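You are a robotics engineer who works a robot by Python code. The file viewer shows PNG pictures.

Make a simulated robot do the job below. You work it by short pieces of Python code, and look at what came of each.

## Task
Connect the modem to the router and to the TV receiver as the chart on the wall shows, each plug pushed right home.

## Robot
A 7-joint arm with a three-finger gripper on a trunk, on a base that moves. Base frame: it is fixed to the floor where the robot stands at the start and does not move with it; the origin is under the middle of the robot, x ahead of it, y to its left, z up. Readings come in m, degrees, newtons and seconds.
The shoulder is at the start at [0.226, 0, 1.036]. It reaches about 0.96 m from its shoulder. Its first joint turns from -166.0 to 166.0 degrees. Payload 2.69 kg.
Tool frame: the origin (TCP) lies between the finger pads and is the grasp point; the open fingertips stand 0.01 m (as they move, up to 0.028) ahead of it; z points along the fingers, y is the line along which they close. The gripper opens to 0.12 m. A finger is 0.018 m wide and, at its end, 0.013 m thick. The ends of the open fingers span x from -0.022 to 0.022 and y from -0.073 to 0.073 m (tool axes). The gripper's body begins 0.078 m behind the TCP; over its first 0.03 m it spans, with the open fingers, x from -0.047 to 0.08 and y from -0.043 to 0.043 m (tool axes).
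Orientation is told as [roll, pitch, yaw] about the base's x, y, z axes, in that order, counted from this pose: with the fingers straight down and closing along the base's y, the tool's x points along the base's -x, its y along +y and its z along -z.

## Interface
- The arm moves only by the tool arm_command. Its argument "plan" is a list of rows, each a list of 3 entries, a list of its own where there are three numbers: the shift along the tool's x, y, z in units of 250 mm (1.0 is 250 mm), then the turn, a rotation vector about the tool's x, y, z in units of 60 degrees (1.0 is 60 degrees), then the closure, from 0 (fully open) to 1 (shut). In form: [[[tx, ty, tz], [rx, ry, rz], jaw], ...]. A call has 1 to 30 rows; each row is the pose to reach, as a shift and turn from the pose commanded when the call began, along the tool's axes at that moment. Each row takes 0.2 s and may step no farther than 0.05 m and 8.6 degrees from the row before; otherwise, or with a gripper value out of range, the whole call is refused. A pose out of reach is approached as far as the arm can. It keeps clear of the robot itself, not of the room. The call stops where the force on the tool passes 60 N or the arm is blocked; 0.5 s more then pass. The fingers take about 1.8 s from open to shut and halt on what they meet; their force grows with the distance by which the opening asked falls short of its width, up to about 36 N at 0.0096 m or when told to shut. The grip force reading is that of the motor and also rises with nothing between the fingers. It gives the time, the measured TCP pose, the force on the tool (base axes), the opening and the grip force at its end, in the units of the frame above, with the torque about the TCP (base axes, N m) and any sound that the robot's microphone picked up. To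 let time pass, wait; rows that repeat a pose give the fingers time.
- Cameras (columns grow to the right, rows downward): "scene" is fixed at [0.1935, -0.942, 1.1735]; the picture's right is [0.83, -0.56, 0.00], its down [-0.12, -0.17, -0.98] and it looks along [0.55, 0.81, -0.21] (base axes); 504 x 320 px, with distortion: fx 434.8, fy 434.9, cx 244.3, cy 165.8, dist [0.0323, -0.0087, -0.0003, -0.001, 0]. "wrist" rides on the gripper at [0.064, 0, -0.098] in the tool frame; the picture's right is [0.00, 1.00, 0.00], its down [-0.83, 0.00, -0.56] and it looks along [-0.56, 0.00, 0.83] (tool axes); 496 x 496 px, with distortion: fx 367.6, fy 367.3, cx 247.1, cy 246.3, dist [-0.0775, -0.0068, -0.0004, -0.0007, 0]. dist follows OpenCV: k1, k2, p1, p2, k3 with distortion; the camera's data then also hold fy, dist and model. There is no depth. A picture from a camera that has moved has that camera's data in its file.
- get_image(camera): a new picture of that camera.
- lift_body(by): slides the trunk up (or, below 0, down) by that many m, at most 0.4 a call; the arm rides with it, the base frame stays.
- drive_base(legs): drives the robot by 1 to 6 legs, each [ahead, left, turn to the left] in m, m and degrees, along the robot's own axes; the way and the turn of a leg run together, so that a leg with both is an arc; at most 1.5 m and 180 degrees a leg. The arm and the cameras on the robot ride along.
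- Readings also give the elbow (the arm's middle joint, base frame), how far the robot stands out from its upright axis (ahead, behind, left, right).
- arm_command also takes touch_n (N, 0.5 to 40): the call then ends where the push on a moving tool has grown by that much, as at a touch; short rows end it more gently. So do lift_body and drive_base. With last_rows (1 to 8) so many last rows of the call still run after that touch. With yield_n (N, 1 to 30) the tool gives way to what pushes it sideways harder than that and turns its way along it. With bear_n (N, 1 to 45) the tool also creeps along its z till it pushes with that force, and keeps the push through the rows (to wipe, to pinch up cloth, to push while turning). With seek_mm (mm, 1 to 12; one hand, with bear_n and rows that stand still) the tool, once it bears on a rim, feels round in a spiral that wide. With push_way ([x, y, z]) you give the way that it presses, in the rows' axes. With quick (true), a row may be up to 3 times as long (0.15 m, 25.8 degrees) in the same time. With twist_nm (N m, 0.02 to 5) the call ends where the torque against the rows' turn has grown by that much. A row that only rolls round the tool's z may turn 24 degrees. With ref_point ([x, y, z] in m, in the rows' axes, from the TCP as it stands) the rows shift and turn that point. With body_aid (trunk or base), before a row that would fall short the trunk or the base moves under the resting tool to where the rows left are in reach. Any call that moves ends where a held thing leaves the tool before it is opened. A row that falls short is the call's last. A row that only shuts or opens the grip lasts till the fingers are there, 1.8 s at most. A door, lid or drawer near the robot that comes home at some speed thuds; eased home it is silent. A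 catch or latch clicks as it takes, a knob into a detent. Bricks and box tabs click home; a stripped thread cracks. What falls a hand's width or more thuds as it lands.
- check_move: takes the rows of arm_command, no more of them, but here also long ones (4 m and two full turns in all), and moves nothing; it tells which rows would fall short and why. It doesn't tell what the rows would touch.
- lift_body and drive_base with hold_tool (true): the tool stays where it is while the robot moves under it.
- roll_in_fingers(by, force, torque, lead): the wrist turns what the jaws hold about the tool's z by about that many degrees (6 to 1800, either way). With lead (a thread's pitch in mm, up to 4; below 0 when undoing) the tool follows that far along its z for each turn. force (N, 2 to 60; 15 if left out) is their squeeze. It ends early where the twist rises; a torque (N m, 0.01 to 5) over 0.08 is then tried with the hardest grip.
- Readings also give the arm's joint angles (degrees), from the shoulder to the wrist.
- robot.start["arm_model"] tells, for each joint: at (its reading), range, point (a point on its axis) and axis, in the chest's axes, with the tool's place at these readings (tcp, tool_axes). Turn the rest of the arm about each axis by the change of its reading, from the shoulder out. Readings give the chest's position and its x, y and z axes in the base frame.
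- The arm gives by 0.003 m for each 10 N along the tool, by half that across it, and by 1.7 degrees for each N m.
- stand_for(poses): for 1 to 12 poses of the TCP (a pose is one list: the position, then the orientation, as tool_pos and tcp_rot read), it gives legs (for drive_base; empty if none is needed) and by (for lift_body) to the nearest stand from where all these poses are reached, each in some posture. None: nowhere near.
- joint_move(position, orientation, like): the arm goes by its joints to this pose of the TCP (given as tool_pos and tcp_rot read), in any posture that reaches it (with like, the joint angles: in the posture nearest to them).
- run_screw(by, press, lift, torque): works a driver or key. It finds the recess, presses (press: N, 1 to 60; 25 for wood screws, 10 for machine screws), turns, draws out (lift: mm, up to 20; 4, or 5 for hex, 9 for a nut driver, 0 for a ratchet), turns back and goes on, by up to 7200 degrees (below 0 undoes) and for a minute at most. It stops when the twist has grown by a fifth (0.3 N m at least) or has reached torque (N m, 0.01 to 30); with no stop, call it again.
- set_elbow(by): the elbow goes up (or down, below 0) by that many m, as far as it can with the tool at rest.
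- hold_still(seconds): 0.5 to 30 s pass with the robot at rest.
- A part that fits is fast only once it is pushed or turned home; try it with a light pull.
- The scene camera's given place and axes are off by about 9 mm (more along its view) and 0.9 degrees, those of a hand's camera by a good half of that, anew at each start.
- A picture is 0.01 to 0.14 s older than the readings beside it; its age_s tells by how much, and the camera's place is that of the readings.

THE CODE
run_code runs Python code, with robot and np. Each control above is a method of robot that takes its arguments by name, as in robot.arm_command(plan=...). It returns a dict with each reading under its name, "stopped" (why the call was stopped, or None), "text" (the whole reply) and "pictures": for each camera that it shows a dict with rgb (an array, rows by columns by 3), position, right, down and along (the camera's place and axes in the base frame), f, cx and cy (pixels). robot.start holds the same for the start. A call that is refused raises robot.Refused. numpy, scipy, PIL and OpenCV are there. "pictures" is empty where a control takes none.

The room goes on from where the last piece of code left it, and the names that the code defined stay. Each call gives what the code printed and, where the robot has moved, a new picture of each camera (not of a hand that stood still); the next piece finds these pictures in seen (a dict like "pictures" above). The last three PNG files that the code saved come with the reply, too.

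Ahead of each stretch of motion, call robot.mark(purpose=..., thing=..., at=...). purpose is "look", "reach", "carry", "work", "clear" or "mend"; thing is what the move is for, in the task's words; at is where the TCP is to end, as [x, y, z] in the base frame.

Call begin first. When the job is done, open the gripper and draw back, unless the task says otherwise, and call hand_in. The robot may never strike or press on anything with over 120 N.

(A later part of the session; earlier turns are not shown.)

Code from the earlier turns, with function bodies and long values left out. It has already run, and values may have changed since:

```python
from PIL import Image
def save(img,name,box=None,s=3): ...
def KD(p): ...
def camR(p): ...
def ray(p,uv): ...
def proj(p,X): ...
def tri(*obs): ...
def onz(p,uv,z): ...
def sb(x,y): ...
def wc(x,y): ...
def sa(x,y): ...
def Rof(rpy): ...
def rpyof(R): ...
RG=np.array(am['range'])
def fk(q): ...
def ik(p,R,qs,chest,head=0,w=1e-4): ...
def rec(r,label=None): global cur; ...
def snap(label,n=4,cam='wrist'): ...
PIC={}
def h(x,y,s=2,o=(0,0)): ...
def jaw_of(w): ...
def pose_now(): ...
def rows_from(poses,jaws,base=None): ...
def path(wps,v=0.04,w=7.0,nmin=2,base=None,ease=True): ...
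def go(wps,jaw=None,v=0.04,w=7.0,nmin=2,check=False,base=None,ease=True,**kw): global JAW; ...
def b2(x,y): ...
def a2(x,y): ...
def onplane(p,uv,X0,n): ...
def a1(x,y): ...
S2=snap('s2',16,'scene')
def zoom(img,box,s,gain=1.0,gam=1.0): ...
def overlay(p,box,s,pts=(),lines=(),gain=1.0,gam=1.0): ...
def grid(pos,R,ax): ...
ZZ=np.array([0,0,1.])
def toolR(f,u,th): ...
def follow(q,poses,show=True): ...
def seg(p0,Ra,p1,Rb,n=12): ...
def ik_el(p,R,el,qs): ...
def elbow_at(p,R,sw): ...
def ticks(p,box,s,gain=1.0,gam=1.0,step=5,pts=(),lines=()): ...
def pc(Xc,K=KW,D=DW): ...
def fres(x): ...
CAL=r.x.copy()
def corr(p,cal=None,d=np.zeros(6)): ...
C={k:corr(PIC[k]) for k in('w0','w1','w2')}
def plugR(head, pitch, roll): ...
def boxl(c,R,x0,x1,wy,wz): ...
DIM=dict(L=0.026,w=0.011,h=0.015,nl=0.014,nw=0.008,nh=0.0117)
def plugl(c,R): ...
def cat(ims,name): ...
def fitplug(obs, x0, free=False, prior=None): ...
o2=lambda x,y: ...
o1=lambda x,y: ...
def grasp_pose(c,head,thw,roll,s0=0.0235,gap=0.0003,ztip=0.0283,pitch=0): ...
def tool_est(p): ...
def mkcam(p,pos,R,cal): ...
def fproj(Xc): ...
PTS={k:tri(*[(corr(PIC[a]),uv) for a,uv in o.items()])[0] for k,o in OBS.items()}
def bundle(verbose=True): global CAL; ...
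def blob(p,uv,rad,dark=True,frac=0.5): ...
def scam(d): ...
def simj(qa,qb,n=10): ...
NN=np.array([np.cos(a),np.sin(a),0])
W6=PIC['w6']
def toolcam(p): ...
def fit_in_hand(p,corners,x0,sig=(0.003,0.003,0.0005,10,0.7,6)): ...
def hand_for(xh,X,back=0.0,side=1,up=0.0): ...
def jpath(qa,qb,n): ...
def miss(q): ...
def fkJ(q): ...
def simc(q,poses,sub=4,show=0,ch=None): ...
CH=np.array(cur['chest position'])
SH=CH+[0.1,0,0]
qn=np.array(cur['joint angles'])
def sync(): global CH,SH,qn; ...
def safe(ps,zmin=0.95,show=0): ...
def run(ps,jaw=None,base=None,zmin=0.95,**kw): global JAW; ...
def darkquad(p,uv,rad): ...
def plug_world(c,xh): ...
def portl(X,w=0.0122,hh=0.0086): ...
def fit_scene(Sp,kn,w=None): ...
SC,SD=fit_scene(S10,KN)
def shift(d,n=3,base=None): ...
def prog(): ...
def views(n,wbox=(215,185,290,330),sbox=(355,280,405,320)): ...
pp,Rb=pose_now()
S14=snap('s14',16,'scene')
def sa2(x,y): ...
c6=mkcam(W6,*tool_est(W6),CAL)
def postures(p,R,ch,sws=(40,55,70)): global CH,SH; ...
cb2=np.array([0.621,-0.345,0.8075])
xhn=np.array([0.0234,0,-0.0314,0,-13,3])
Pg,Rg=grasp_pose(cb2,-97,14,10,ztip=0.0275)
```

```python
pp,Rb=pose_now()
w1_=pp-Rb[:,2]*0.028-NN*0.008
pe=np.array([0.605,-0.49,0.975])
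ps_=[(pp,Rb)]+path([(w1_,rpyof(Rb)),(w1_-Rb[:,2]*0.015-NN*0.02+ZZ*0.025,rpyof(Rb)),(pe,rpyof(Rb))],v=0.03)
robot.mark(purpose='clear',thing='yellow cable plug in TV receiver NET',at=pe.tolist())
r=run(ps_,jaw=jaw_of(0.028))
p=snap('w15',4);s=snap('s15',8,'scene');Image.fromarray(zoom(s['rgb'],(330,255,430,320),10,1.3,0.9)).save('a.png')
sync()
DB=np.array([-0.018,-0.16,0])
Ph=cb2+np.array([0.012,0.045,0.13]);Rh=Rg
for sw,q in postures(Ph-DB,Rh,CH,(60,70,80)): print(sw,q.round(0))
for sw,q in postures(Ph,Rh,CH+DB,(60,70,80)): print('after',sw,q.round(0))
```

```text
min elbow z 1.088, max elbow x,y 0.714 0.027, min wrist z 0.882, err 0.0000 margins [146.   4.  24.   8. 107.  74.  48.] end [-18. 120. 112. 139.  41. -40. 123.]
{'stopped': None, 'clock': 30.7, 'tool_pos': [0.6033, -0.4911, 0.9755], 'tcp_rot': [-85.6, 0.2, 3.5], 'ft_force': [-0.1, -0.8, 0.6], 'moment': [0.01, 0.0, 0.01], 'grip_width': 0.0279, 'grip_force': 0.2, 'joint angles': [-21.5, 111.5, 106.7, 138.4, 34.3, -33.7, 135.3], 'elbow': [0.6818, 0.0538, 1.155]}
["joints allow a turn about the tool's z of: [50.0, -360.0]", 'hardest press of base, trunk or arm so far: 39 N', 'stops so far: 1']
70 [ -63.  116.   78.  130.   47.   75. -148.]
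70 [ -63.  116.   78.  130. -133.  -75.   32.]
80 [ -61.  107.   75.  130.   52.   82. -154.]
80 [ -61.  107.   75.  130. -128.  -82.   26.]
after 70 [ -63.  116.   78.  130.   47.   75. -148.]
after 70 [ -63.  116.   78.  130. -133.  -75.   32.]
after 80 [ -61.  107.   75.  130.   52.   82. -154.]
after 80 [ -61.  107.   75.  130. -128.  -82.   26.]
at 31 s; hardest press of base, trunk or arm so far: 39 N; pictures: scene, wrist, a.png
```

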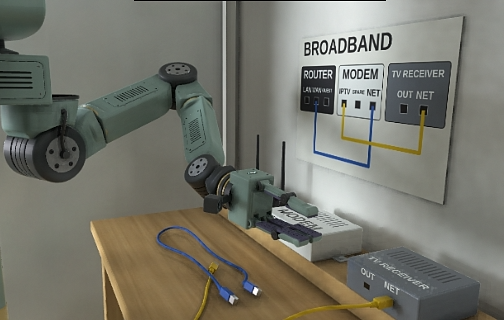

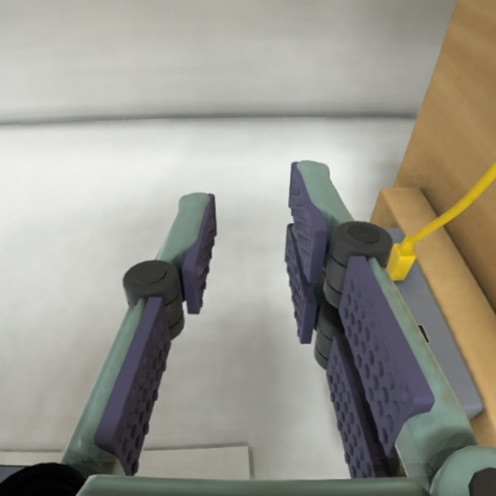

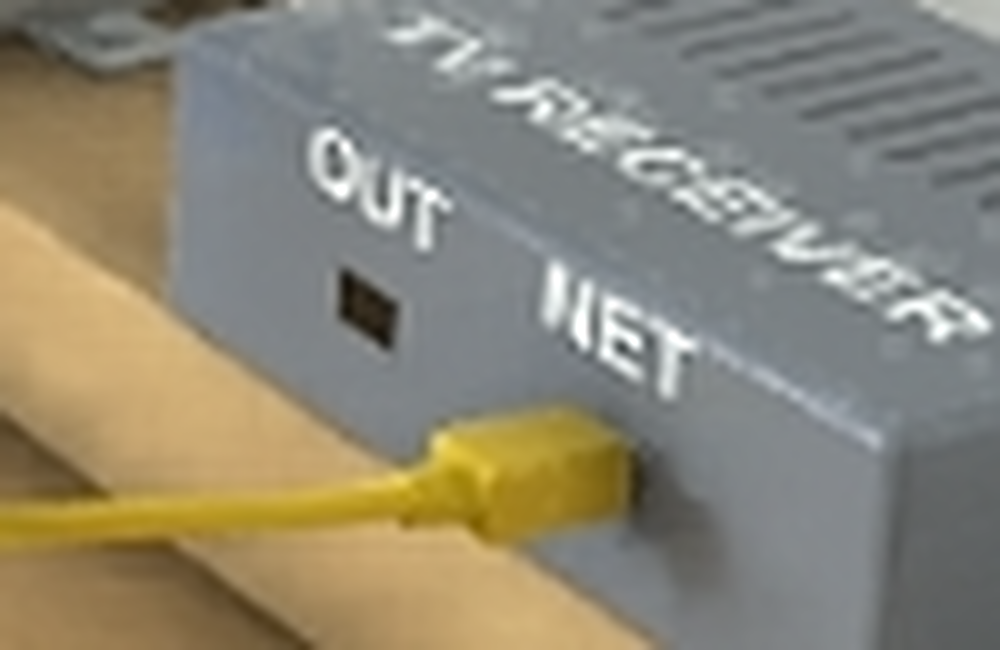

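```python
s=snap('s15b',8,'scene')
Image.fromarray(zoom(s['rgb'],(130,205,330,320),6,1.3,0.9)).save('a.png')
cat([Image.fromarray(zoom(s_['rgb'],(190,250,270,310),8,1.3,0.9)) for s_ in(PIC['s15'],s)],'b.png')
print(onz(SC,(213,268),0.807),onz(SC,(196,319),0.803),onz(SC,(283,319),0.83))
```

```text
[ 0.6028 -0.2442  0.807 ] [ 0.491 -0.381  0.803] [ 0.5751 -0.4925  0.83  ]
at 31 s; hardest press of base, trunk or arm so far: 39 N; pictures: a.png, b.png
```

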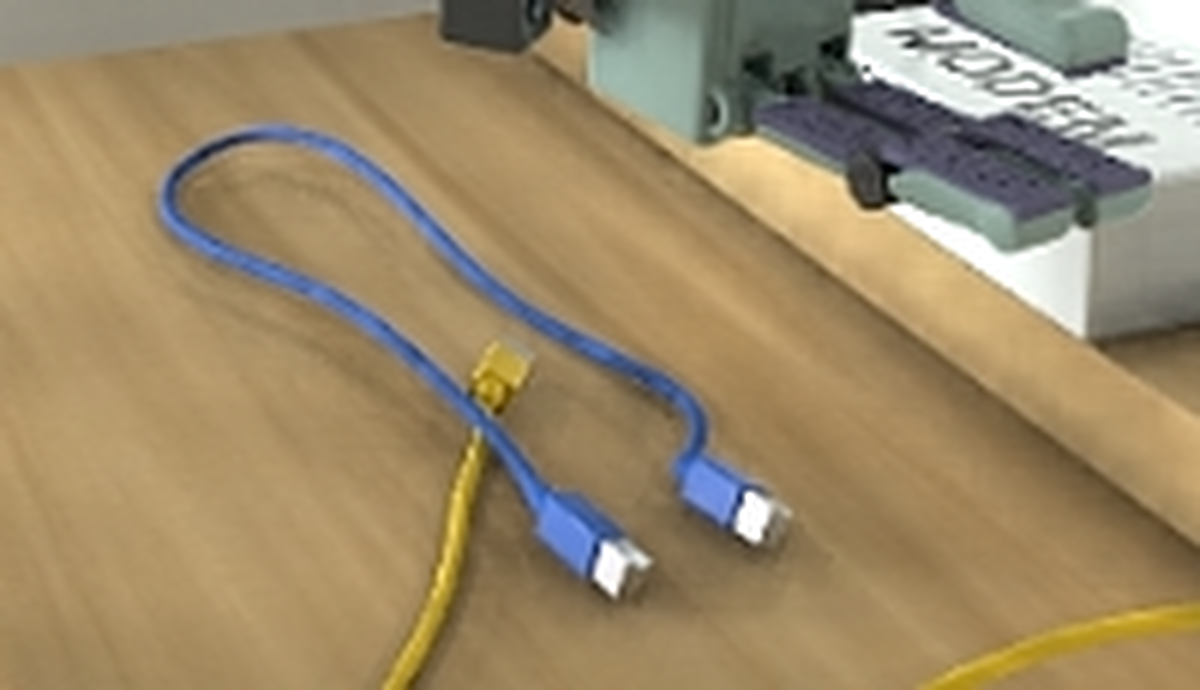

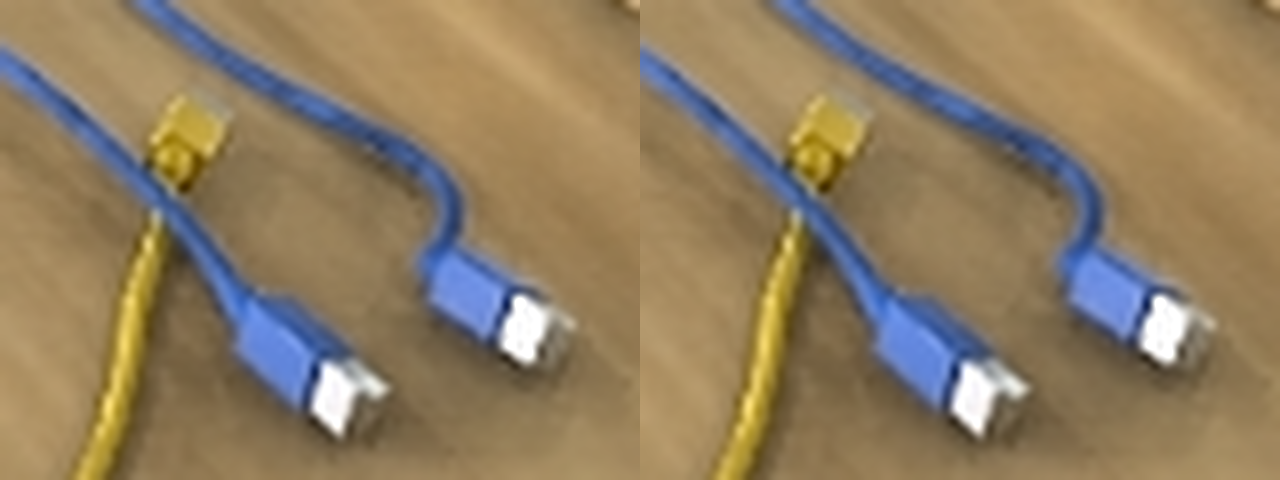

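```python
def sa3(x,y): return h(x,y,6,(130,205))
for nm,uv in dict(b1f=(612,555),b1r=(562,510),b2f=(750,505),b2r=(703,473)).items(): print(nm,onz(SC,sa3(*uv),0.809))
cb2=np.array([0.623,-0.352,0.809])
Pg,Rg=grasp_pose(cb2,-93,15,20,ztip=0.0275)
Ph=Pg-Rg[:,2]*0.115+[0,0.0,0];print(Pg,Ph,rpyof(Rg))
sync()
c_=postures(Ph-DB,Rg,CH,(65,72,80));print([(a,b.round(0)) for a,b in c_])
qh=[q for sw,q in c_ if sw==72 and q[5]>0][0]
simj(qn,qh)
ch=CH+DB
P2,R2=hand_for(xhn,PTS['wan'],0.05,1);P3,_=hand_for(xhn,PTS['wan'],0.0,1);up=Pg+[0,0,0.08]
o=simc(qh,seg(Ph,Rg,Pg,Rg,2)+seg(Pg,Rg,up,Rg,1)+seg(up,Rg,P2+[0,0,0.04],R2,10)+[(P2,R2),(P3,R2)],ch=ch,show=2)
```

```text
b1f [ 0.5687 -0.3637  0.809 ]
b1r [ 0.5709 -0.3333  0.809 ]
b2f [ 0.6185 -0.3619  0.809 ]
b2r [ 0.6185 -0.3376  0.809 ]
[ 0.6339 -0.3219  0.8346] [ 0.6734 -0.2942  0.939 ] [-20.6469 -14.0761 -87.7638]
[(65, array([ -57.,  119.,   88.,  117.,   37.,   78., -142.])), (65, array([ -57.,  119.,   88.,  117., -143.,  -78.,   38.])), (72, array([ -57.,  113.,   85.,  117.,   42.,   82., -147.])), (72, array([ -57.,  113.,   85.,  117., -138.,  -82.,   33.])), (80, array([ -56.,  107.,   81.,  117.,   47.,   87., -151.])), (80, array([ -56.,  107.,   81.,  117., -133.,  -87.,   29.]))]
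[ 0.602 -0.49   0.976] z [ 0.06 -1.   -0.08] -x [ 1.    0.06 -0.  ] wr [ 0.59 -0.26  0.99] el [0.68 0.05 1.15]
[ 0.611 -0.481  0.965] z [-0.01 -0.98 -0.18] -x [ 0.89  0.08 -0.45] wr [ 0.61 -0.25  1.01] el [0.68 0.07 1.16]
[ 0.621 -0.465  0.954] z [-0.06 -0.96 -0.28] -x [ 0.59  0.19 -0.78] wr [ 0.64 -0.24  1.02] el [0.67 0.09 1.16]
[ 0.633 -0.443  0.943] z [-0.11 -0.92 -0.39] -x [ 0.18  0.36 -0.91] wr [ 0.66 -0.23  1.03] el [0.66 0.11 1.16]
[ 0.645 -0.415  0.933] z [-0.15 -0.86 -0.49] -x [-0.28  0.51 -0.81] wr [ 0.68 -0.21  1.05] el [0.65 0.13 1.16]
[ 0.658 -0.381  0.925] z [-0.18 -0.78 -0.59] -x [-0.67  0.54 -0.51] wr [ 0.7  -0.2   1.06] el [0.64 0.15 1.17]
[ 0.669 -0.34   0.919] z [-0.21 -0.7  -0.69] -x [-0.92  0.38 -0.1 ] wr [ 0.72 -0.18  1.08] el [0.62 0.16 1.17]
[ 0.679 -0.295  0.917] z [-0.24 -0.6  -0.77] -x [-0.96  0.04  0.27] wr [ 0.74 -0.15  1.1 ] el [0.61 0.18 1.17]
[ 0.687 -0.244  0.92 ] z [-0.27 -0.48 -0.83] -x [-0.78 -0.39  0.48] wr [ 0.75 -0.13  1.12] el [0.6  0.19 1.17]
[ 0.691 -0.191  0.927] z [-0.3  -0.36 -0.88] -x [-0.42 -0.78  0.47] wr [ 0.76 -0.1   1.13] el [0.58 0.2  1.18]
[ 0.691 -0.134  0.939] z [-0.34 -0.24 -0.91] -x [ 0.04 -0.97  0.24] wr [ 0.77 -0.08  1.15] el [0.56 0.22 1.18]
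1 [ -53.  109.   97.  127.   53.   68. -152.] el [0.571 0.053 1.144] wr [ 0.715 -0.265  1.048] err 0.0
3 [ -63.  109.   87.  123.   40.   77. -150.] el [0.524 0.087 1.153] wr [ 0.734 -0.205  1.113] err 0.0
5 [ -74.  102.   91.  117.   33.   82. -148.] el [0.469 0.129 1.108] wr [ 0.759 -0.085  1.074] err 0.0
7 [ -81.   97.   96.  108.   25.   87. -149.] el [0.424 0.15  1.071] wr [0.762 0.027 1.028] err 0.0
9 [ -87.   93.  100.   98.   17.   91. -152.] el [0.391 0.159 1.042] wr [0.746 0.127 0.979] err 0.0
11 [ -91.   89.  104.   88.    9.   93. -159.] el [0.367 0.162 1.02 ] wr [0.715 0.211 0.935] err 0.0
13 [ -91.   85.  108.   81.    7.   93. -161.] el [0.363 0.16  0.99 ] wr [0.695 0.245 0.876] err 0.0
14 [ -84.   84.  106.   74.    6.   93. -162.] el [0.41  0.152 0.984] wr [0.745 0.237 0.876] err 0.0
at 31 s; hardest press of base, trunk or arm so far: 39 N; pictures: none, as the robot has not moved
```

```python
robot.mark(purpose='reach',thing='blue cable plug',at=Pg.round(4).tolist())
try:
    r=rec(robot.joint_move(position=(Ph-DB).tolist(),orientation=rpyof(Rg).tolist(),like=qh.tolist()))
    p=snap('w16',6);save(p['rgb'],'a.png',None,2)
except robot.Refused as ex: print('refused',ex)
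```

```text
{'stopped': None, 'clock': 37.2, 'tool_pos': [0.6904, -0.1342, 0.939], 'tcp_rot': [-20.8, -14.3, -87.6], 'ft_force': [0.2, -0.3, 0.2], 'moment': [-0.03, 0.0, 0.02], 'grip_width': 0.0279, 'grip_force': 0.0, 'joint angles': [-56.7, 111.1, 83.9, 117.0, 43.5, 83.6, -148.1], 'elbow': [0.5678, 0.2218, 1.1653]}
['hardest press of base, trunk or arm so far: 39 N', 'stops so far: 1']
at 37 s; hardest press of base, trunk or arm so far: 39 N; pictures: scene, wrist, a.png
```

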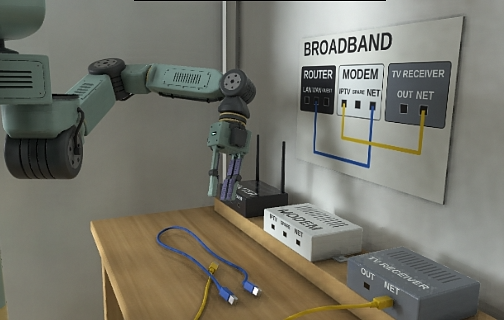

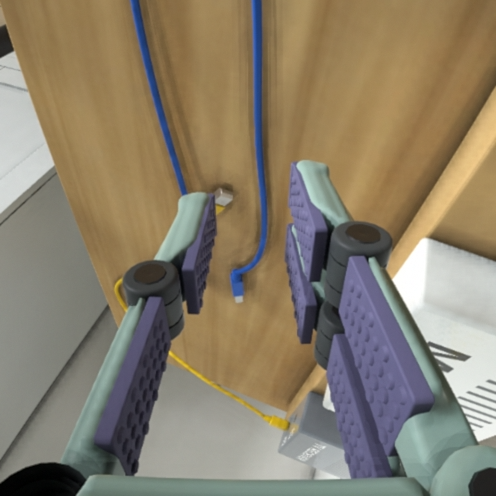

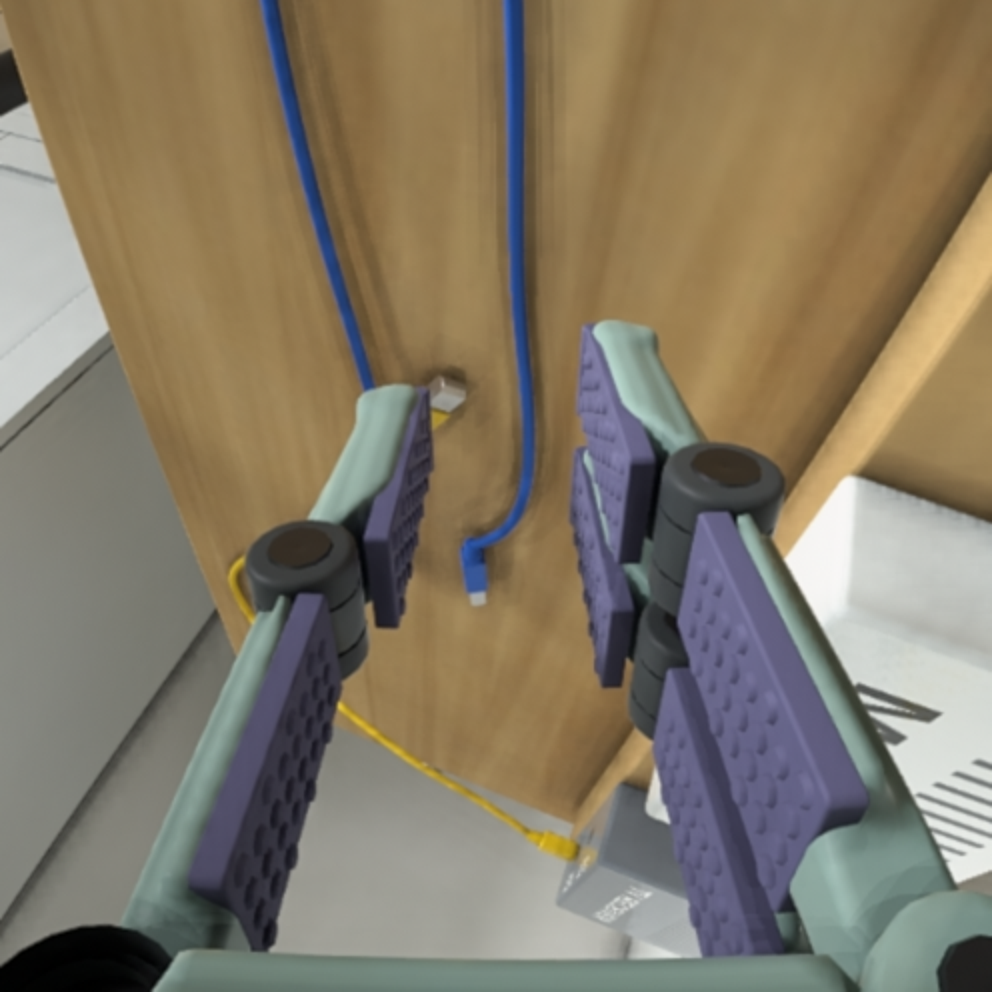

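```python
C['w16']=mkcam(PIC['w16'],*tool_est(PIC['w16']),CAL)
print(onz(C['w16'],(0,460),0),onz(C['w16'],(107,305),0),'loop',onz(C['w16'],(117,287),0.803),'edge',onz(C['w16'],(108,303),0.8))
assert onz(C['w16'],(107,305),0)[1]<-0.7
r=rec(robot.drive_base(legs=[[-0.018,-0.16,0]]));print(r['robot x, y, heading'],r['chest position'])
p=snap('w17',6);save(p['rgb'],'a.png',None,2)
```

```text
[ 9.186  11.8321  0.    ] [-0.9594 -2.3958  0.    ] loop [ 0.4233 -0.4545  0.803 ] edge [ 0.3771 -0.5238  0.8   ]
{'stopped': "stopped in leg 1: the robot was blocked (the scanner: something stands in the base's way); the commanded pose is now the measured one", 'clock': 42.8, 'tool_pos': [0.68, -0.2506, 0.9386], 'tcp_rot': [-20.8, -14.2, -87.6], 'ft_force': [0.0, 0.7, -0.3], 'moment': [0.01, -0.01, 0.01], 'grip_width': 0.0279, 'grip_force': 0.1, 'joint angles': [-56.6, 111.1, 83.9, 117.1, 43.5, 83.5, -148.0], 'elbow': [0.5544, 0.103, 1.166]}
['hardest press of base, trunk or arm so far: 39 N', 'stops so far: 2', "stopped in leg 1: the robot was blocked (the scanner: something stands in the base's way); the commanded pose is now the measured one"]
[0.1167, -0.153, 0.2] [0.2417, -0.1538, 1.0334]
at 43 s; hardest press of base, trunk or arm so far: 39 N; pictures: scene, wrist, a.png
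```

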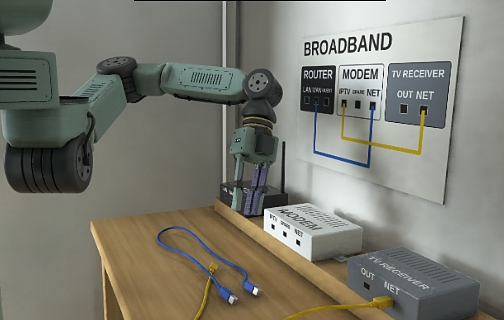

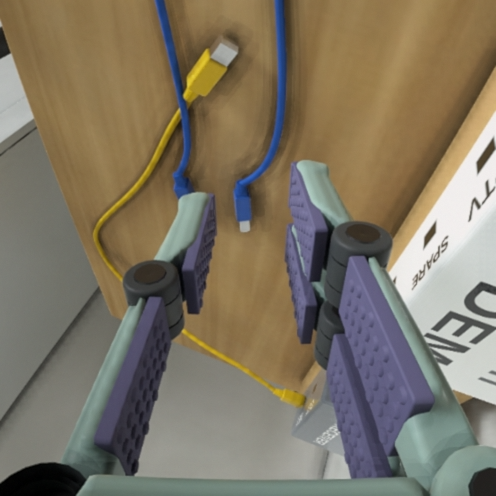

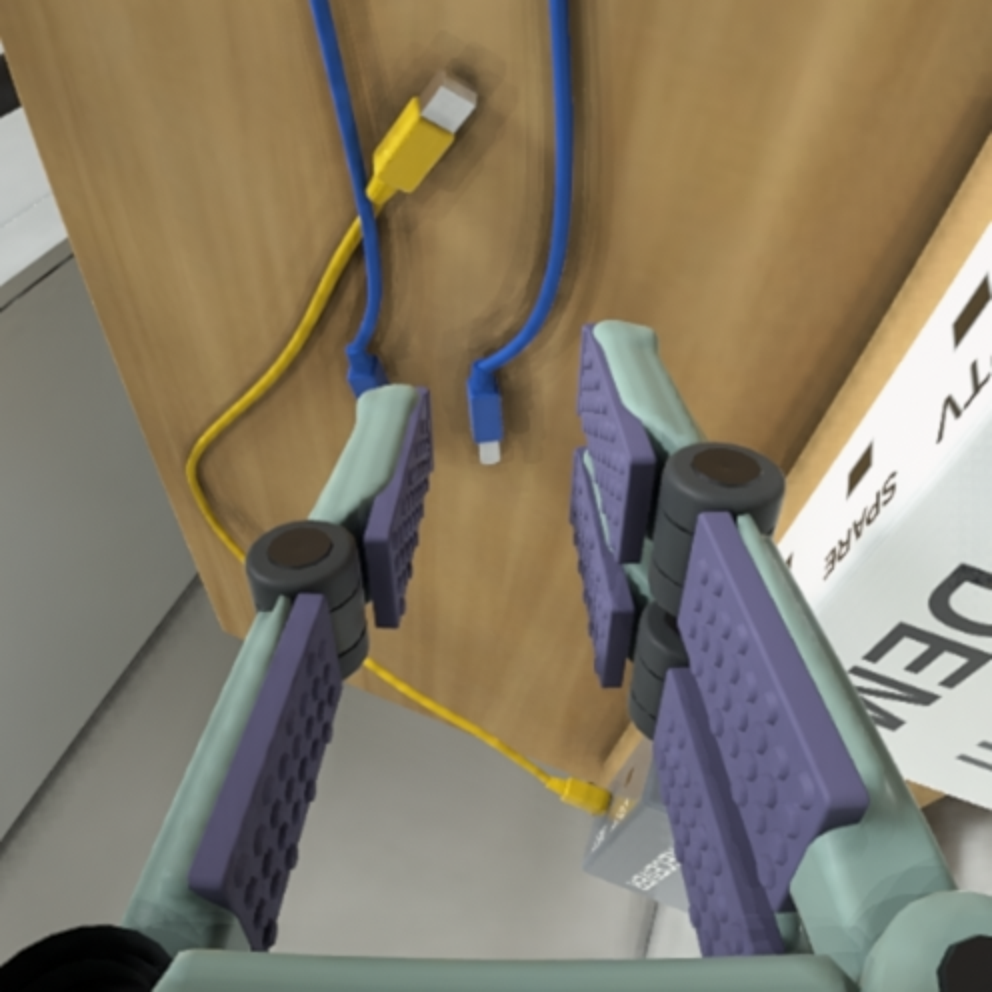

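```python
W16=PIC['w16'];W17=PIC['w17'];C['w17']=mkcam(W17,*tool_est(W17),CAL)
cat([ticks(W16,(222,262,256,308),16,1.5,0.8),ticks(W17,(226,174,262,238),14,1.5,0.8)],'a.png')
ticks(W17,(175,28,245,112),12,1.1,1).save('b.png')
s=snap('s17',12,'scene');ticks(s,(205,258,268,308),18,1.3,0.9).save('c.png')
```

```text
at 43 s; hardest press of base, trunk or arm so far: 39 N; pictures: a.png, b.png, c.png
```

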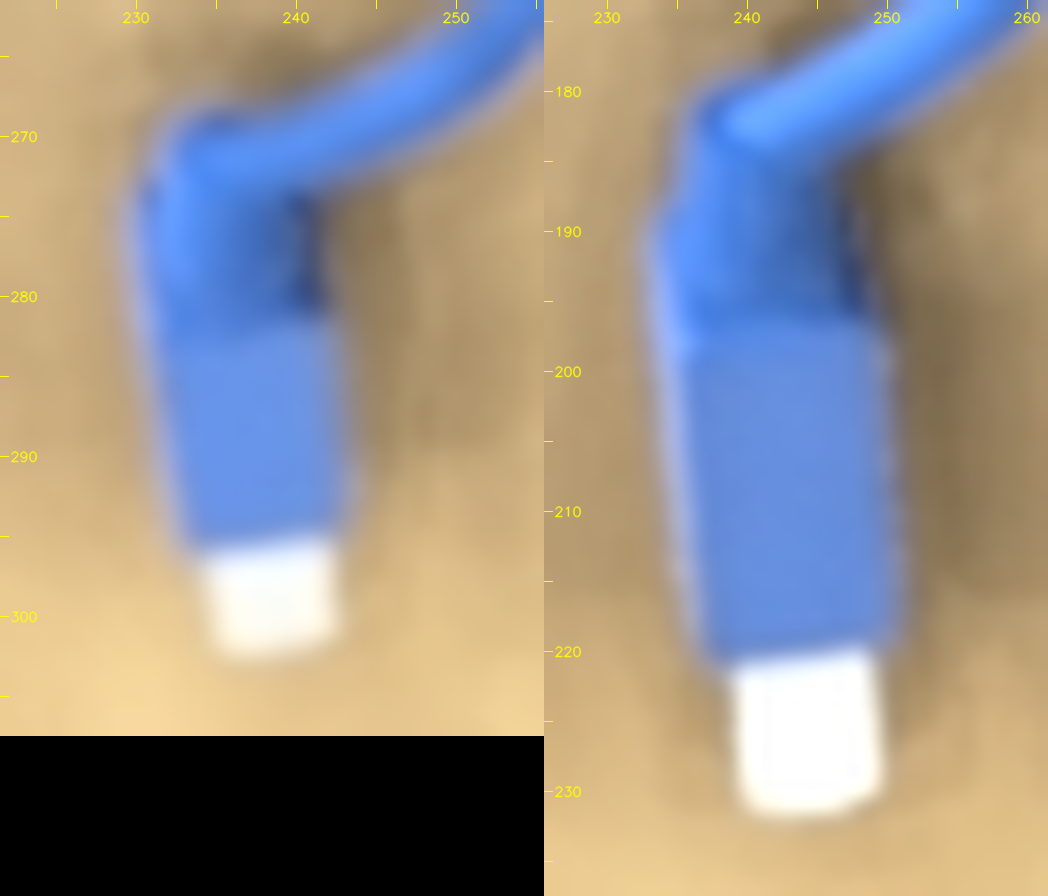

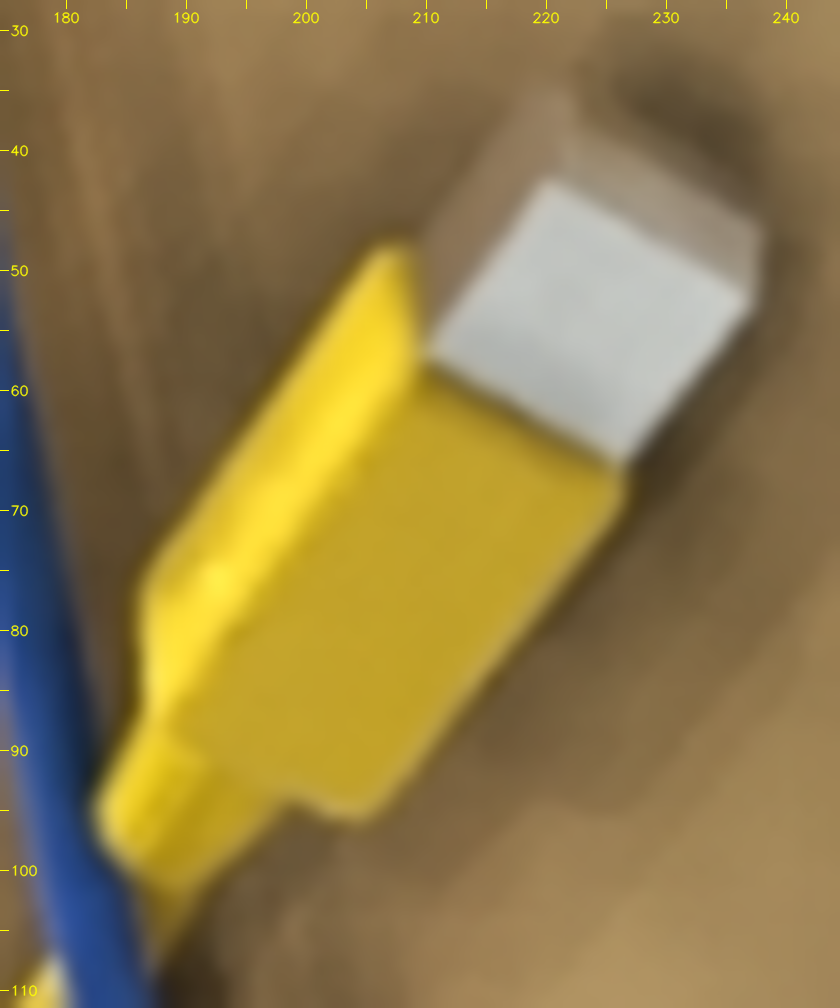

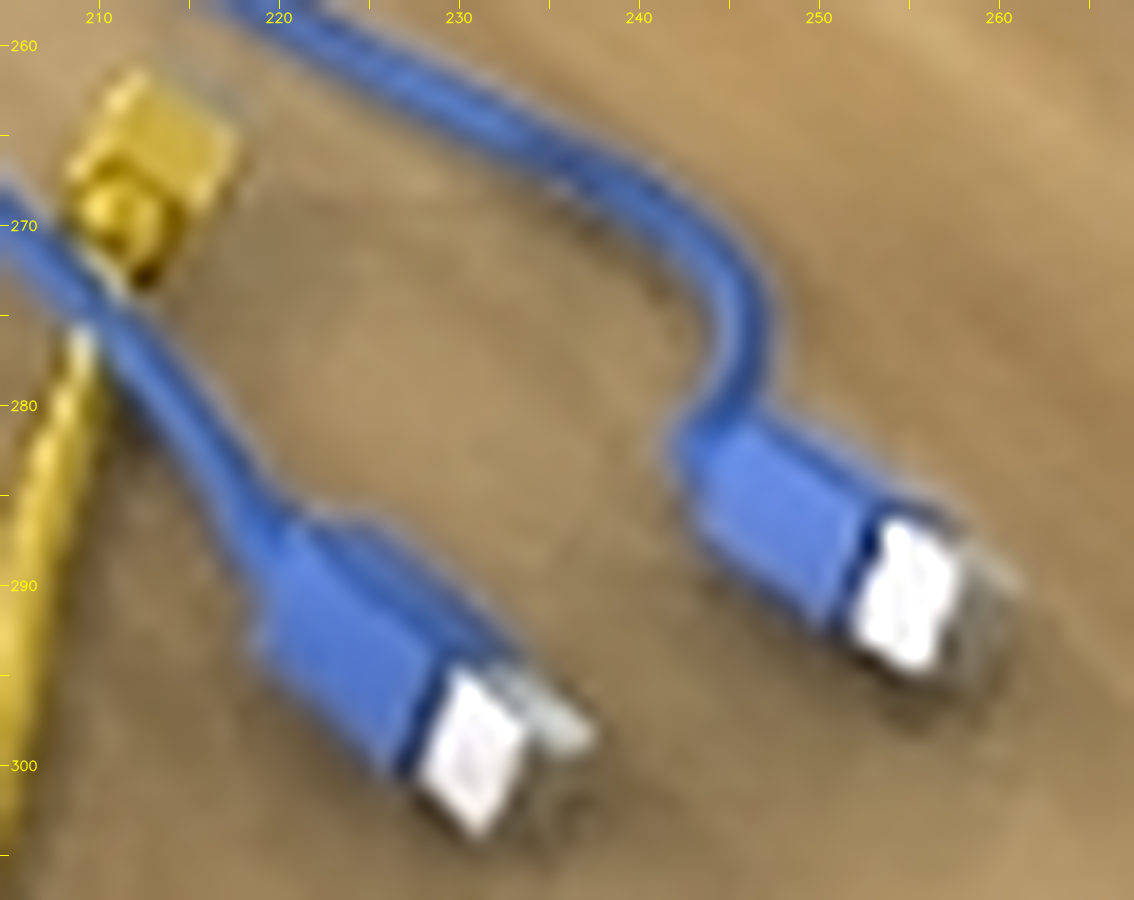

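```python
S17=dict(SC,rgb=PIC['s17']['rgb'])
ob=[(C['w16'],(0,-1,1),(232.8,296.7)),(C['w16'],(0,1,1),(243.6,294.8)),(C['w16'],(1,-1,1),(231.3,283.2)),(C['w16'],(1,1,1),(242.5,281.5)),(C['w16'],(1,-1,-1),(229.7,273.5)),
(C['w17'],(0,-1,1),(236.7,221.5)),(C['w17'],(0,1,1),(251.3,219.7)),(C['w17'],(1,-1,1),(235,198.5)),(C['w17'],(1,1,1),(250,196.5)),(C['w17'],(1,-1,-1),(232.8,188.5))]
x2,f=fitplug(ob,np.r_[cb2,-90,0,25],prior=lambda x:[(x[2]-0.8092)/0.0007,x[4]/3]);print(x2,f.round(1))
ob2=ob+[(S17,(0,-1,1),(253,286.3)),(S17,(0,-1,-1),(250.5,292.7)),(S17,(1,-1,1),(246,280)),(S17,(1,-1,-1),(243,286.5))]
x2b,f=fitplug(ob2,x2,prior=lambda x:[(x[2]-0.8092)/0.0007,x[4]/3]);print(x2b,f.round(1))
cat([overlay(C['w17'],(226,174,262,238),12,(),plugl(x2[:3],plugR(*x2[3:])),1.5,0.8),overlay(S17,(236,272,268,302),20,(),plugl(x2[:3],plugR(*x2[3:])),1.3,0.9)],'a.png')
TABLE=0.8003;sync()
Pg,Rg=grasp_pose(x2[:3],x2[3],14.5,x2[5]-7,ztip=0.0275,pitch=x2[4]);print(Pg,rpyof(Rg))
pos,R=pose_now();up=Pg+[0,0,0.08]
o=simc(qn,seg(pos,R,Pg,Rg,2)+seg(Pg,Rg,up,Rg,1)+seg(up,Rg,P2+[0,0,0.04],R2,10)+[(P2,R2),(P3,R2)],show=2)
```

```text
[  0.6177  -0.3668   0.8088 -90.8551   0.3725  29.9076] [ 0.9  0.6  1.2  0.9  0.9  0.3  1.3  0.3  1.   0.8 -0.8 -0.2 -1.1 -0.4
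 -1.  -0.5 -0.7 -0.4 -0.8 -0.2 -0.6  0.1]
[  0.6175  -0.3663   0.8089 -91.7729  -0.3268  30.2172] [ 0.7  0.4  0.9  0.6  0.9  0.4  1.3  0.4  0.9  0.7 -1.2 -0.6 -1.5 -0.7
 -1.  -0.5 -0.8 -0.5 -0.9 -0.5  1.6 -0.4  1.2 -0.4  0.9  0.3  1.  -0.
 -0.5 -0.1]
[ 0.6296 -0.3366  0.8356] [-23.5801 -13.3344 -85.1067]
1 [ -43.  107.   97.  124.   52.   66. -162.] el [0.618 0.056 1.136] wr [ 0.719 -0.279  1.046] err 0.0
3 [ -54.  108.   87.  123.   40.   74. -160.] el [0.572 0.103 1.144] wr [ 0.738 -0.217  1.11 ] err 0.0
5 [ -68.  100.   90.  120.   34.   77. -157.] el [0.506 0.162 1.096] wr [ 0.759 -0.094  1.071] err 0.0
7 [ -79.   94.   94.  113.   27.   81. -156.] el [0.444 0.192 1.055] wr [0.761 0.021 1.026] err 0.0
9 [ -87.   89.   98.  105.   20.   84. -159.] el [0.396 0.204 1.025] wr [0.745 0.123 0.978] err 0.0
11 [ -93.   86.  101.   97.   12.   86. -164.] el [0.359 0.206 1.003] wr [0.714 0.209 0.935] err 0.0
13 [ -94.   82.  105.   91.   11.   87. -165.] el [0.35  0.203 0.974] wr [0.695 0.245 0.876] err 0.0
14 [ -86.   81.  104.   84.   10.   86. -165.] el [0.398 0.198 0.969] wr [0.745 0.237 0.876] err 0.0
at 43 s; hardest press of base, trunk or arm so far: 39 N; pictures: a.png
```

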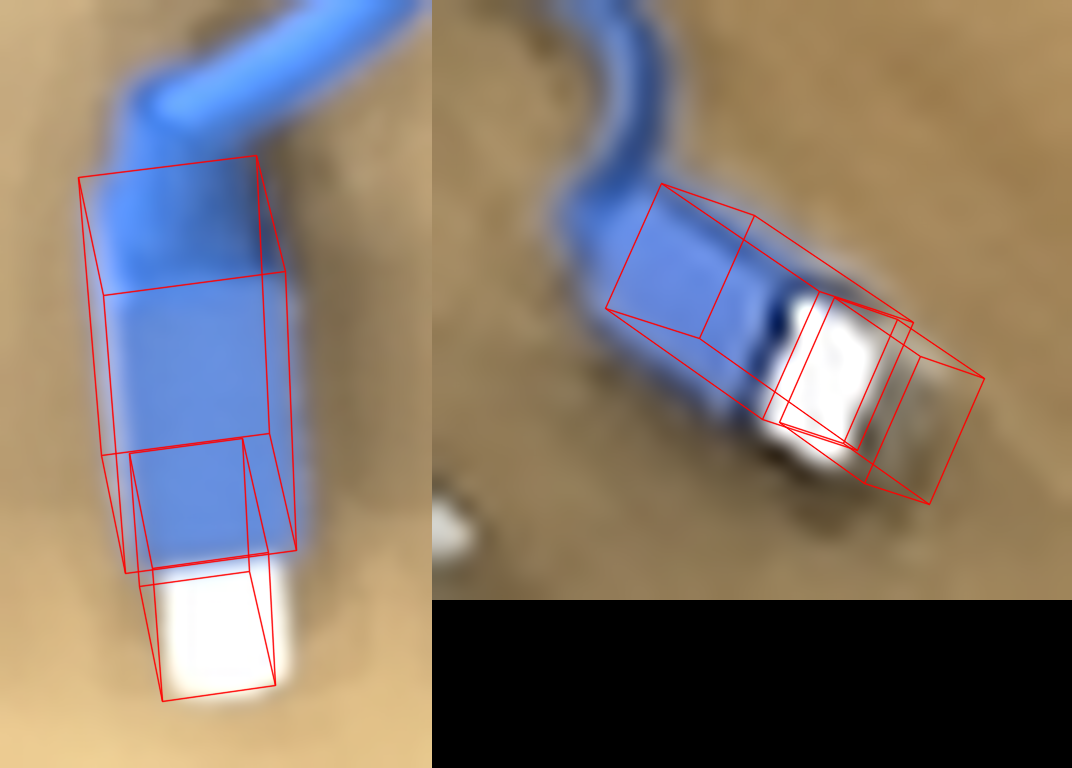

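```python
def bluemask(p):
    a=p['rgb'];return (a[...,2]-a[...,0])
def trace_rows(p,v0,v1,u0):
    m=bluemask(p);out=[];u=u0
    for v in range(v0,v1,-1 if v1<v0 else 1):
        lo=int(u-9);seg_=np.clip(m[v,lo:lo+19]+10,0,None);u=lo+(seg_*np.arange(19)).sum()/seg_.sum();out.append((u,v))
    return out
c17=[(239.5,182),(245,180.7),(250,177.8),(256,173.8)]+trace_rows(W17,168,100,263)[::6]
c16=[(234.5,271),(240,270.8),(245,269),(250,266)]+trace_rows(W16,262,170,255)[::3]
cs=[(243.5,282.5),(245.3,278.5),(245.7,275),(244,271.3),(240,268.3),(235,266),(230,264),(225,261.5),(220,258.7)]
from scipy.spatial import cKDTree
def dense(c):
    c=np.array(c,float);s=np.r_[0,np.cumsum(np.linalg.norm(np.diff(c,axis=0),axis=1))];t=np.linspace(0,s[-1],600);return np.c_[np.interp(t,s,c[:,0]),np.interp(t,s,c[:,1])]
tS=cKDTree(dense(cs));t16=cKDTree(dense(c16));Rp=plugR(x2[3],0,0)
for uv in c17[:10]:
    zs=np.arange(0.8,0.825,0.0005);Xs=np.array([onz(C['w17'],uv,z) for z in zs])
    d=tS.query(proj(S17,Xs+[-0.0025,0,0]))[0]**2+t16.query(proj(C['w16'],Xs))[0]**2*0.3;i=d.argmin();L=Rp.T@(Xs[i]-x2[:3])
    print('s %.1f left %.1f h %.1f'%(-L[0]*1e3,L[1]*1e3,(Xs[i][2]-TABLE)*1e3),round(d[i]**.5,1))
ticks(W17,(160,130,290,240),9,1.3,0.9).save('a.png')
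```

```text
s 35.1 left -0.1 h 8.7 0.7
s 38.3 left 4.9 h 9.7 1.0
s 42.4 left 9.2 h 10.2 1.1
s 46.0 left 13.4 h 8.7 1.4
s 52.1 left 17.8 h 8.7 1.5
s 56.9 left 20.6 h 7.2 1.3
s 59.5 left 21.7 h 3.2 1.0
s 62.4 left 22.5 h -0.3 0.7
s 72.7 left 26.2 h 7.2 1.2
s 77.8 left 27.4 h 7.7 1.2
at 43 s; hardest press of base, trunk or arm so far: 39 N; pictures: a.png
```

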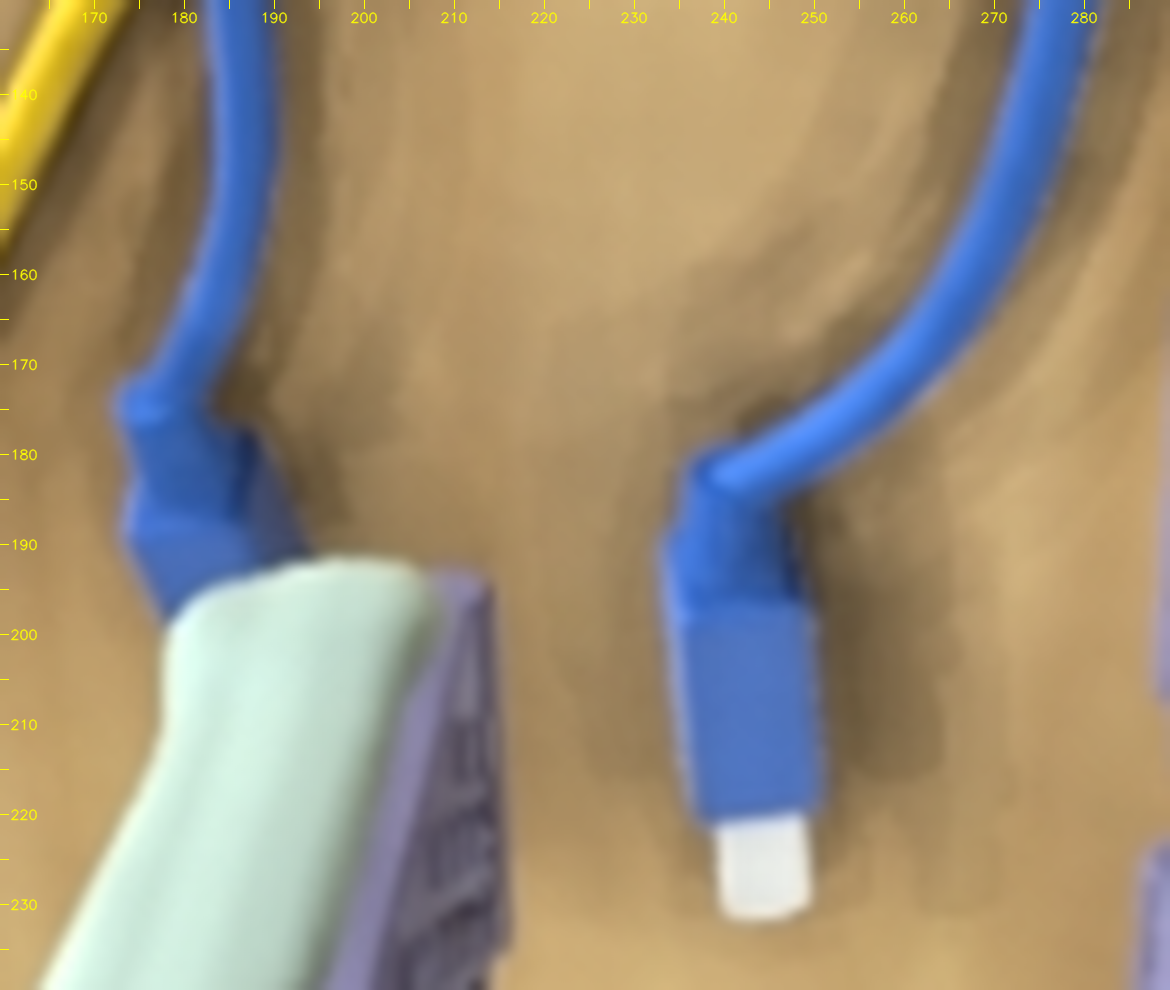

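```python
# local offset of the scene camera from the plug just measured
duv=np.mean([np.array(uv)-proj(S17,x2[:3]+plugR(*x2[3:])@np.array([-DIM['L']*l[0],l[1]*DIM['w']/2,l[2]*DIM['h']/2]))[0] for p_,l,uv in ob2[-4:]],0);print(duv)
so=lambda u,v:(u-duv[0],v-duv[1])
ob=[(C['w17'],(1,-1,1),(173.5,188.5)),(C['w17'],(1,1,1),(187,187)),(C['w17'],(1,1,-1),(188.5,177)),
(S17,(0,-1,1),so(229,293.7)),(S17,(0,-1,-1),so(226.3,300.8)),(S17,(1,-1,1),so(221,286.7)),(S17,(1,-1,-1),so(218.5,293.5)),(S17,(1,1,1),so(225.5,286.7)),(S17,(0,1,1),so(233.5,294))]
x1,f=fitplug(ob,np.r_[0.57,-0.365,0.809,-93,0,22],prior=lambda x:[(x[2]-0.809)/0.0007,x[4]/3]);print(x1,f.round(1))
cat([overlay(C['w17'],(160,160,210,225),12,(),plugl(x1[:3],plugR(*x1[3:])),1.5,0.8),overlay(S17,(212,278,244,308),20,(),plugl(x1[:3],plugR(*x1[3:])),1.3,0.9)],'a.png')
for rho in(18,4):
  Pg,Rg=grasp_pose(x1[:3],x1[3],11.5,rho,ztip=0.0275,pitch=x1[4]);print(Pg,rpyof(Rg))
  pos,R=pose_now();up=Pg+[0,0,0.08]
  o=simc(qn,seg(pos,R,Pg,Rg,2)+seg(Pg,Rg,up,Rg,1)+seg(up,Rg,P2+[0,0,0.04],R2,10)+[(P2,R2),(P3,R2)],show=2)
```

```text
[-1.3655 -0.1254]
[  0.5672  -0.3666   0.8097 -89.3134  -4.64    21.0623] [-0.7 -0.5  0.3 -0.1  0.1 -0.2 -0.1  0.3  0.1 -0.2 -0.   0.4  0.1  0.1
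  0.7  0.9  0.7  0.3  0.9 -1.5]
[ 0.5744 -0.3376  0.8347] [-18.3443 -10.93   -85.7159]
1 [ -43.  119.   98.  136.   52.   55. -169.] el [0.598 0.037 1.203] wr [ 0.645 -0.29   1.054] err 0.0
3 [ -58.  116.   85.  133.   39.   65. -163.] el [0.54  0.101 1.195] wr [ 0.672 -0.227  1.12 ] err 0.0
5 [ -73.  106.   89.  129.   33.   70. -157.] el [0.475 0.167 1.135] wr [ 0.711 -0.102  1.082] err 0.0
7 [ -83.   99.   95.  120.   26.   77. -154.] el [0.418 0.196 1.086] wr [0.728 0.016 1.035] err 0.0
9 [ -89.   93.  100.  109.   18.   82. -156.] el [0.381 0.206 1.049] wr [0.726 0.121 0.985] err 0.0
11 [ -93.   89.  104.   98.    9.   85. -161.] el [0.357 0.207 1.021] wr [0.709 0.209 0.937] err 0.0
13 [ -93.   85.  108.   91.    8.   86. -162.] el [0.354 0.205 0.989] wr [0.695 0.245 0.876] err 0.0
14 [ -86.   84.  106.   84.    7.   86. -163.] el [0.401 0.199 0.983] wr [0.745 0.237 0.876] err 0.0
[ 0.5684 -0.3377  0.8328] [ -4.0817 -11.4716 -88.5003]
1 [ -54.  118.   91.  142.   66.   56. -172.] el [0.558 0.083 1.2  ] wr [ 0.622 -0.249  1.074] err 0.0535
3 [ -63.  118.   78.  142.   49.   60. -171.] el [0.517 0.11  1.208] wr [ 0.618 -0.229  1.133] err 0.0
5 [ -78.  105.   84.  135.   42.   66. -162.] el [0.449 0.178 1.128] wr [ 0.671 -0.106  1.099] err 0.0
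7 [ -87.   96.   90.  124.   33.   74. -157.] el [0.396 0.202 1.069] wr [0.703 0.013 1.051] err 0.0
9 [ -92.   90.   96.  112.   24.   81. -158.] el [0.365 0.207 1.029] wr [0.714 0.119 0.995] err 0.0
11 [ -94.   86.  100.   99.   14.   85. -164.] el [0.348 0.206 1.   ] wr [0.705 0.208 0.941] err 0.0
13 [ -94.   81.  104.   91.   12.   87. -166.] el [0.348 0.202 0.968] wr [0.695 0.245 0.876] err 0.0
14 [ -87.   80.  103.   84.   11.   86. -166.] el [0.396 0.197 0.964] wr [0.745 0.237 0.876] err 0.0
at 43 s; hardest press of base, trunk or arm so far: 39 N; pictures: a.png
```

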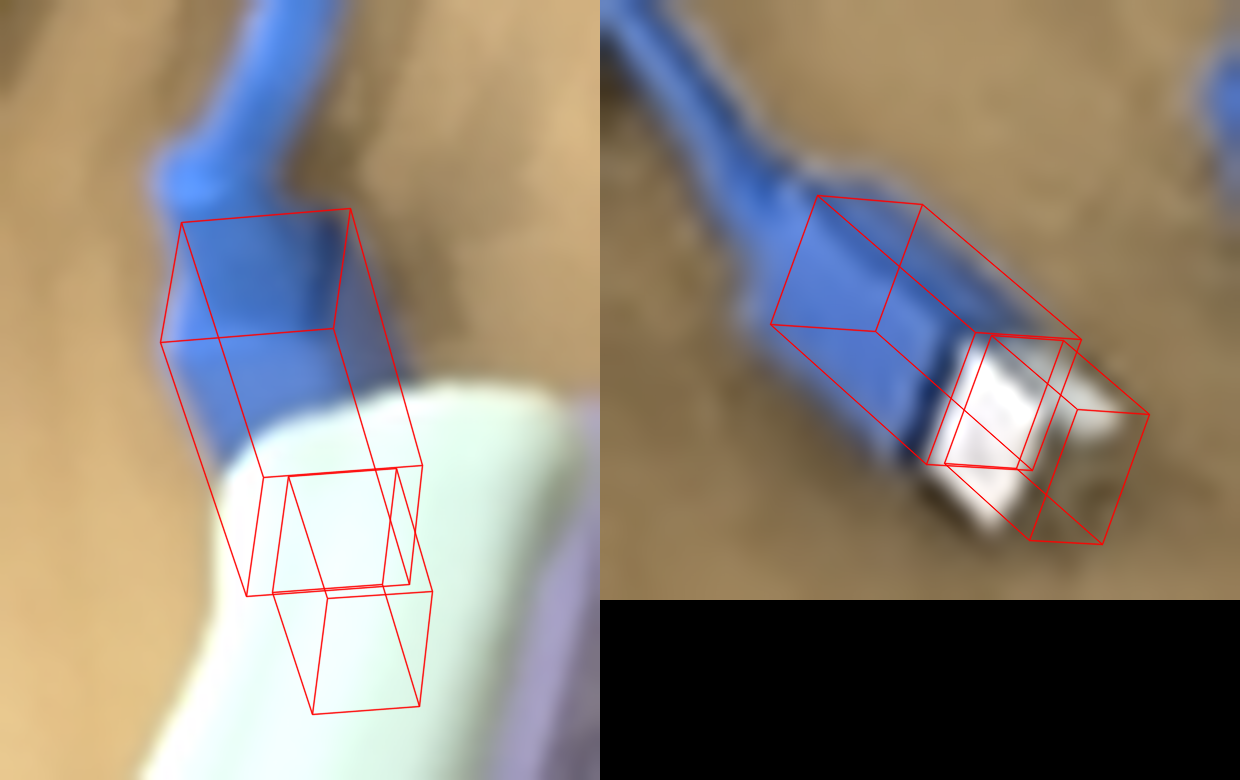

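```python
for db in([-0.06,-0.045,0],[-0.075,-0.055,0]):
 db=np.array(db)
 for rho in(15,4):
  Pg,Rg=grasp_pose(x1[:3],x1[3],8.5,rho,ztip=0.0275,pitch=x1[4]);print(db,rho,Pg)
  pos,R=pose_now();up=Pg+[0,0,0.08]
  o=simc(qn,seg(pos+db,R,Pg,Rg,2)+seg(Pg,Rg,up,Rg,1)+seg(up,Rg,P2+[0,0,0.04],R2,10)+[(P2,R2),(P3,R2)],ch=CH+db)
  for i in(1,7,14): print('   ',o[i][0].round(0),o[i][1].round(2),round(o[i][3],4))
```

```text
[-0.06  -0.045  0.   ] 15 [ 0.5728 -0.339   0.8336]
    [ -48.  112.   96.  130.   58.   66. -164.] [0.53 0.03 1.17] 0.0
    [ -78.   96.   93.  106.   29.   86. -153.] [0.39 0.14 1.07] 0.0
    [ -74.   81.  101.   61.    8.   97. -164.] [0.41 0.13 0.97] 0.0
[-0.06  -0.045  0.   ] 4 [ 0.5683 -0.3391  0.832 ]
    [ -50.  118.   95.  138.   68.   58. -172.] [0.51 0.02 1.2 ] 0.0
    [ -81.   96.   91.  110.   33.   82. -153.] [0.37 0.15 1.07] 0.0
    [ -74.   80.  100.   61.    9.   97. -165.] [0.41 0.13 0.96] 0.0
[-0.075 -0.055  0.   ] 15 [ 0.5728 -0.339   0.8336]
    [ -49.  112.   97.  128.   58.   68. -161.] [0.51 0.02 1.16] 0.0
    [ -76.   96.   94.  102.   29.   88. -151.] [0.39 0.13 1.07] 0.0
    [ -71.   80.  101.   54.    7.  100. -164.] [0.42 0.11 0.97] 0.0
[-0.075 -0.055  0.   ] 4 [ 0.5683 -0.3391  0.832 ]
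    [ -52.  116.   95.  136.   68.   60. -169.] [0.5  0.02 1.19] 0.0
    [ -79.   96.   92.  106.   33.   84. -151.] [0.37 0.14 1.07] 0.0
    [ -71.   80.   99.   54.    9.  100. -165.] [0.42 0.11 0.96] 0.0
at 43 s; hardest press of base, trunk or arm so far: 39 N; pictures: none, as the robot has not moved
```

```python
Pg,Rg=grasp_pose(x1[:3],x1[3],9,17,ztip=0.0275,pitch=x1[4])
robot.mark(purpose='reach',thing='blue cable plug',at=Pg.round(4).tolist())
r=rec(robot.drive_base(legs=[[-0.055,-0.055,0]]));print(r['robot x, y, heading'],r['chest position'])
p=snap('w18',6);C['w18']=mkcam(p,*tool_est(p),CAL)
uv=proj(C['w18'],x1[:3])[0];print(uv)
b=(int(uv[0])-25,int(uv[1])-55,int(uv[0])+25,int(uv[1])+25)
cat([ticks(p,b,12,1.4,0.85),overlay(C['w18'],b,12,(),plugl(x1[:3],plugR(*x1[3:])),1.4,0.85)],'a.png')
```

```text
{'stopped': "stopped in leg 1: the robot was blocked (the scanner: something stands in the base's way); the commanded pose is now the measured one", 'clock': 45.0, 'tool_pos': [0.6762, -0.2507, 0.9387], 'tcp_rot': [-20.8, -14.2, -87.6], 'ft_force': [0.5, 0.2, 1.2], 'moment': [-0.02, 0.02, 0.0], 'grip_width': 0.0279, 'grip_force': 0.0, 'joint angles': [-56.6, 111.1, 83.9, 117.1, 43.5, 83.5, -148.0], 'elbow': [0.553, 0.1046, 1.166]}
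['hardest press of base, trunk or arm so far: 39 N', 'stops so far: 3', "stopped in leg 1: the robot was blocked (the scanner: something stands in the base's way); the commanded pose is now the measured one"]
[0.113, -0.1575, 0.2] [0.2408, -0.1568, 1.0321]
[189.5892 204.3836]
at 45 s; hardest press of base, trunk or arm so far: 39 N; pictures: scene, wrist, a.png
```

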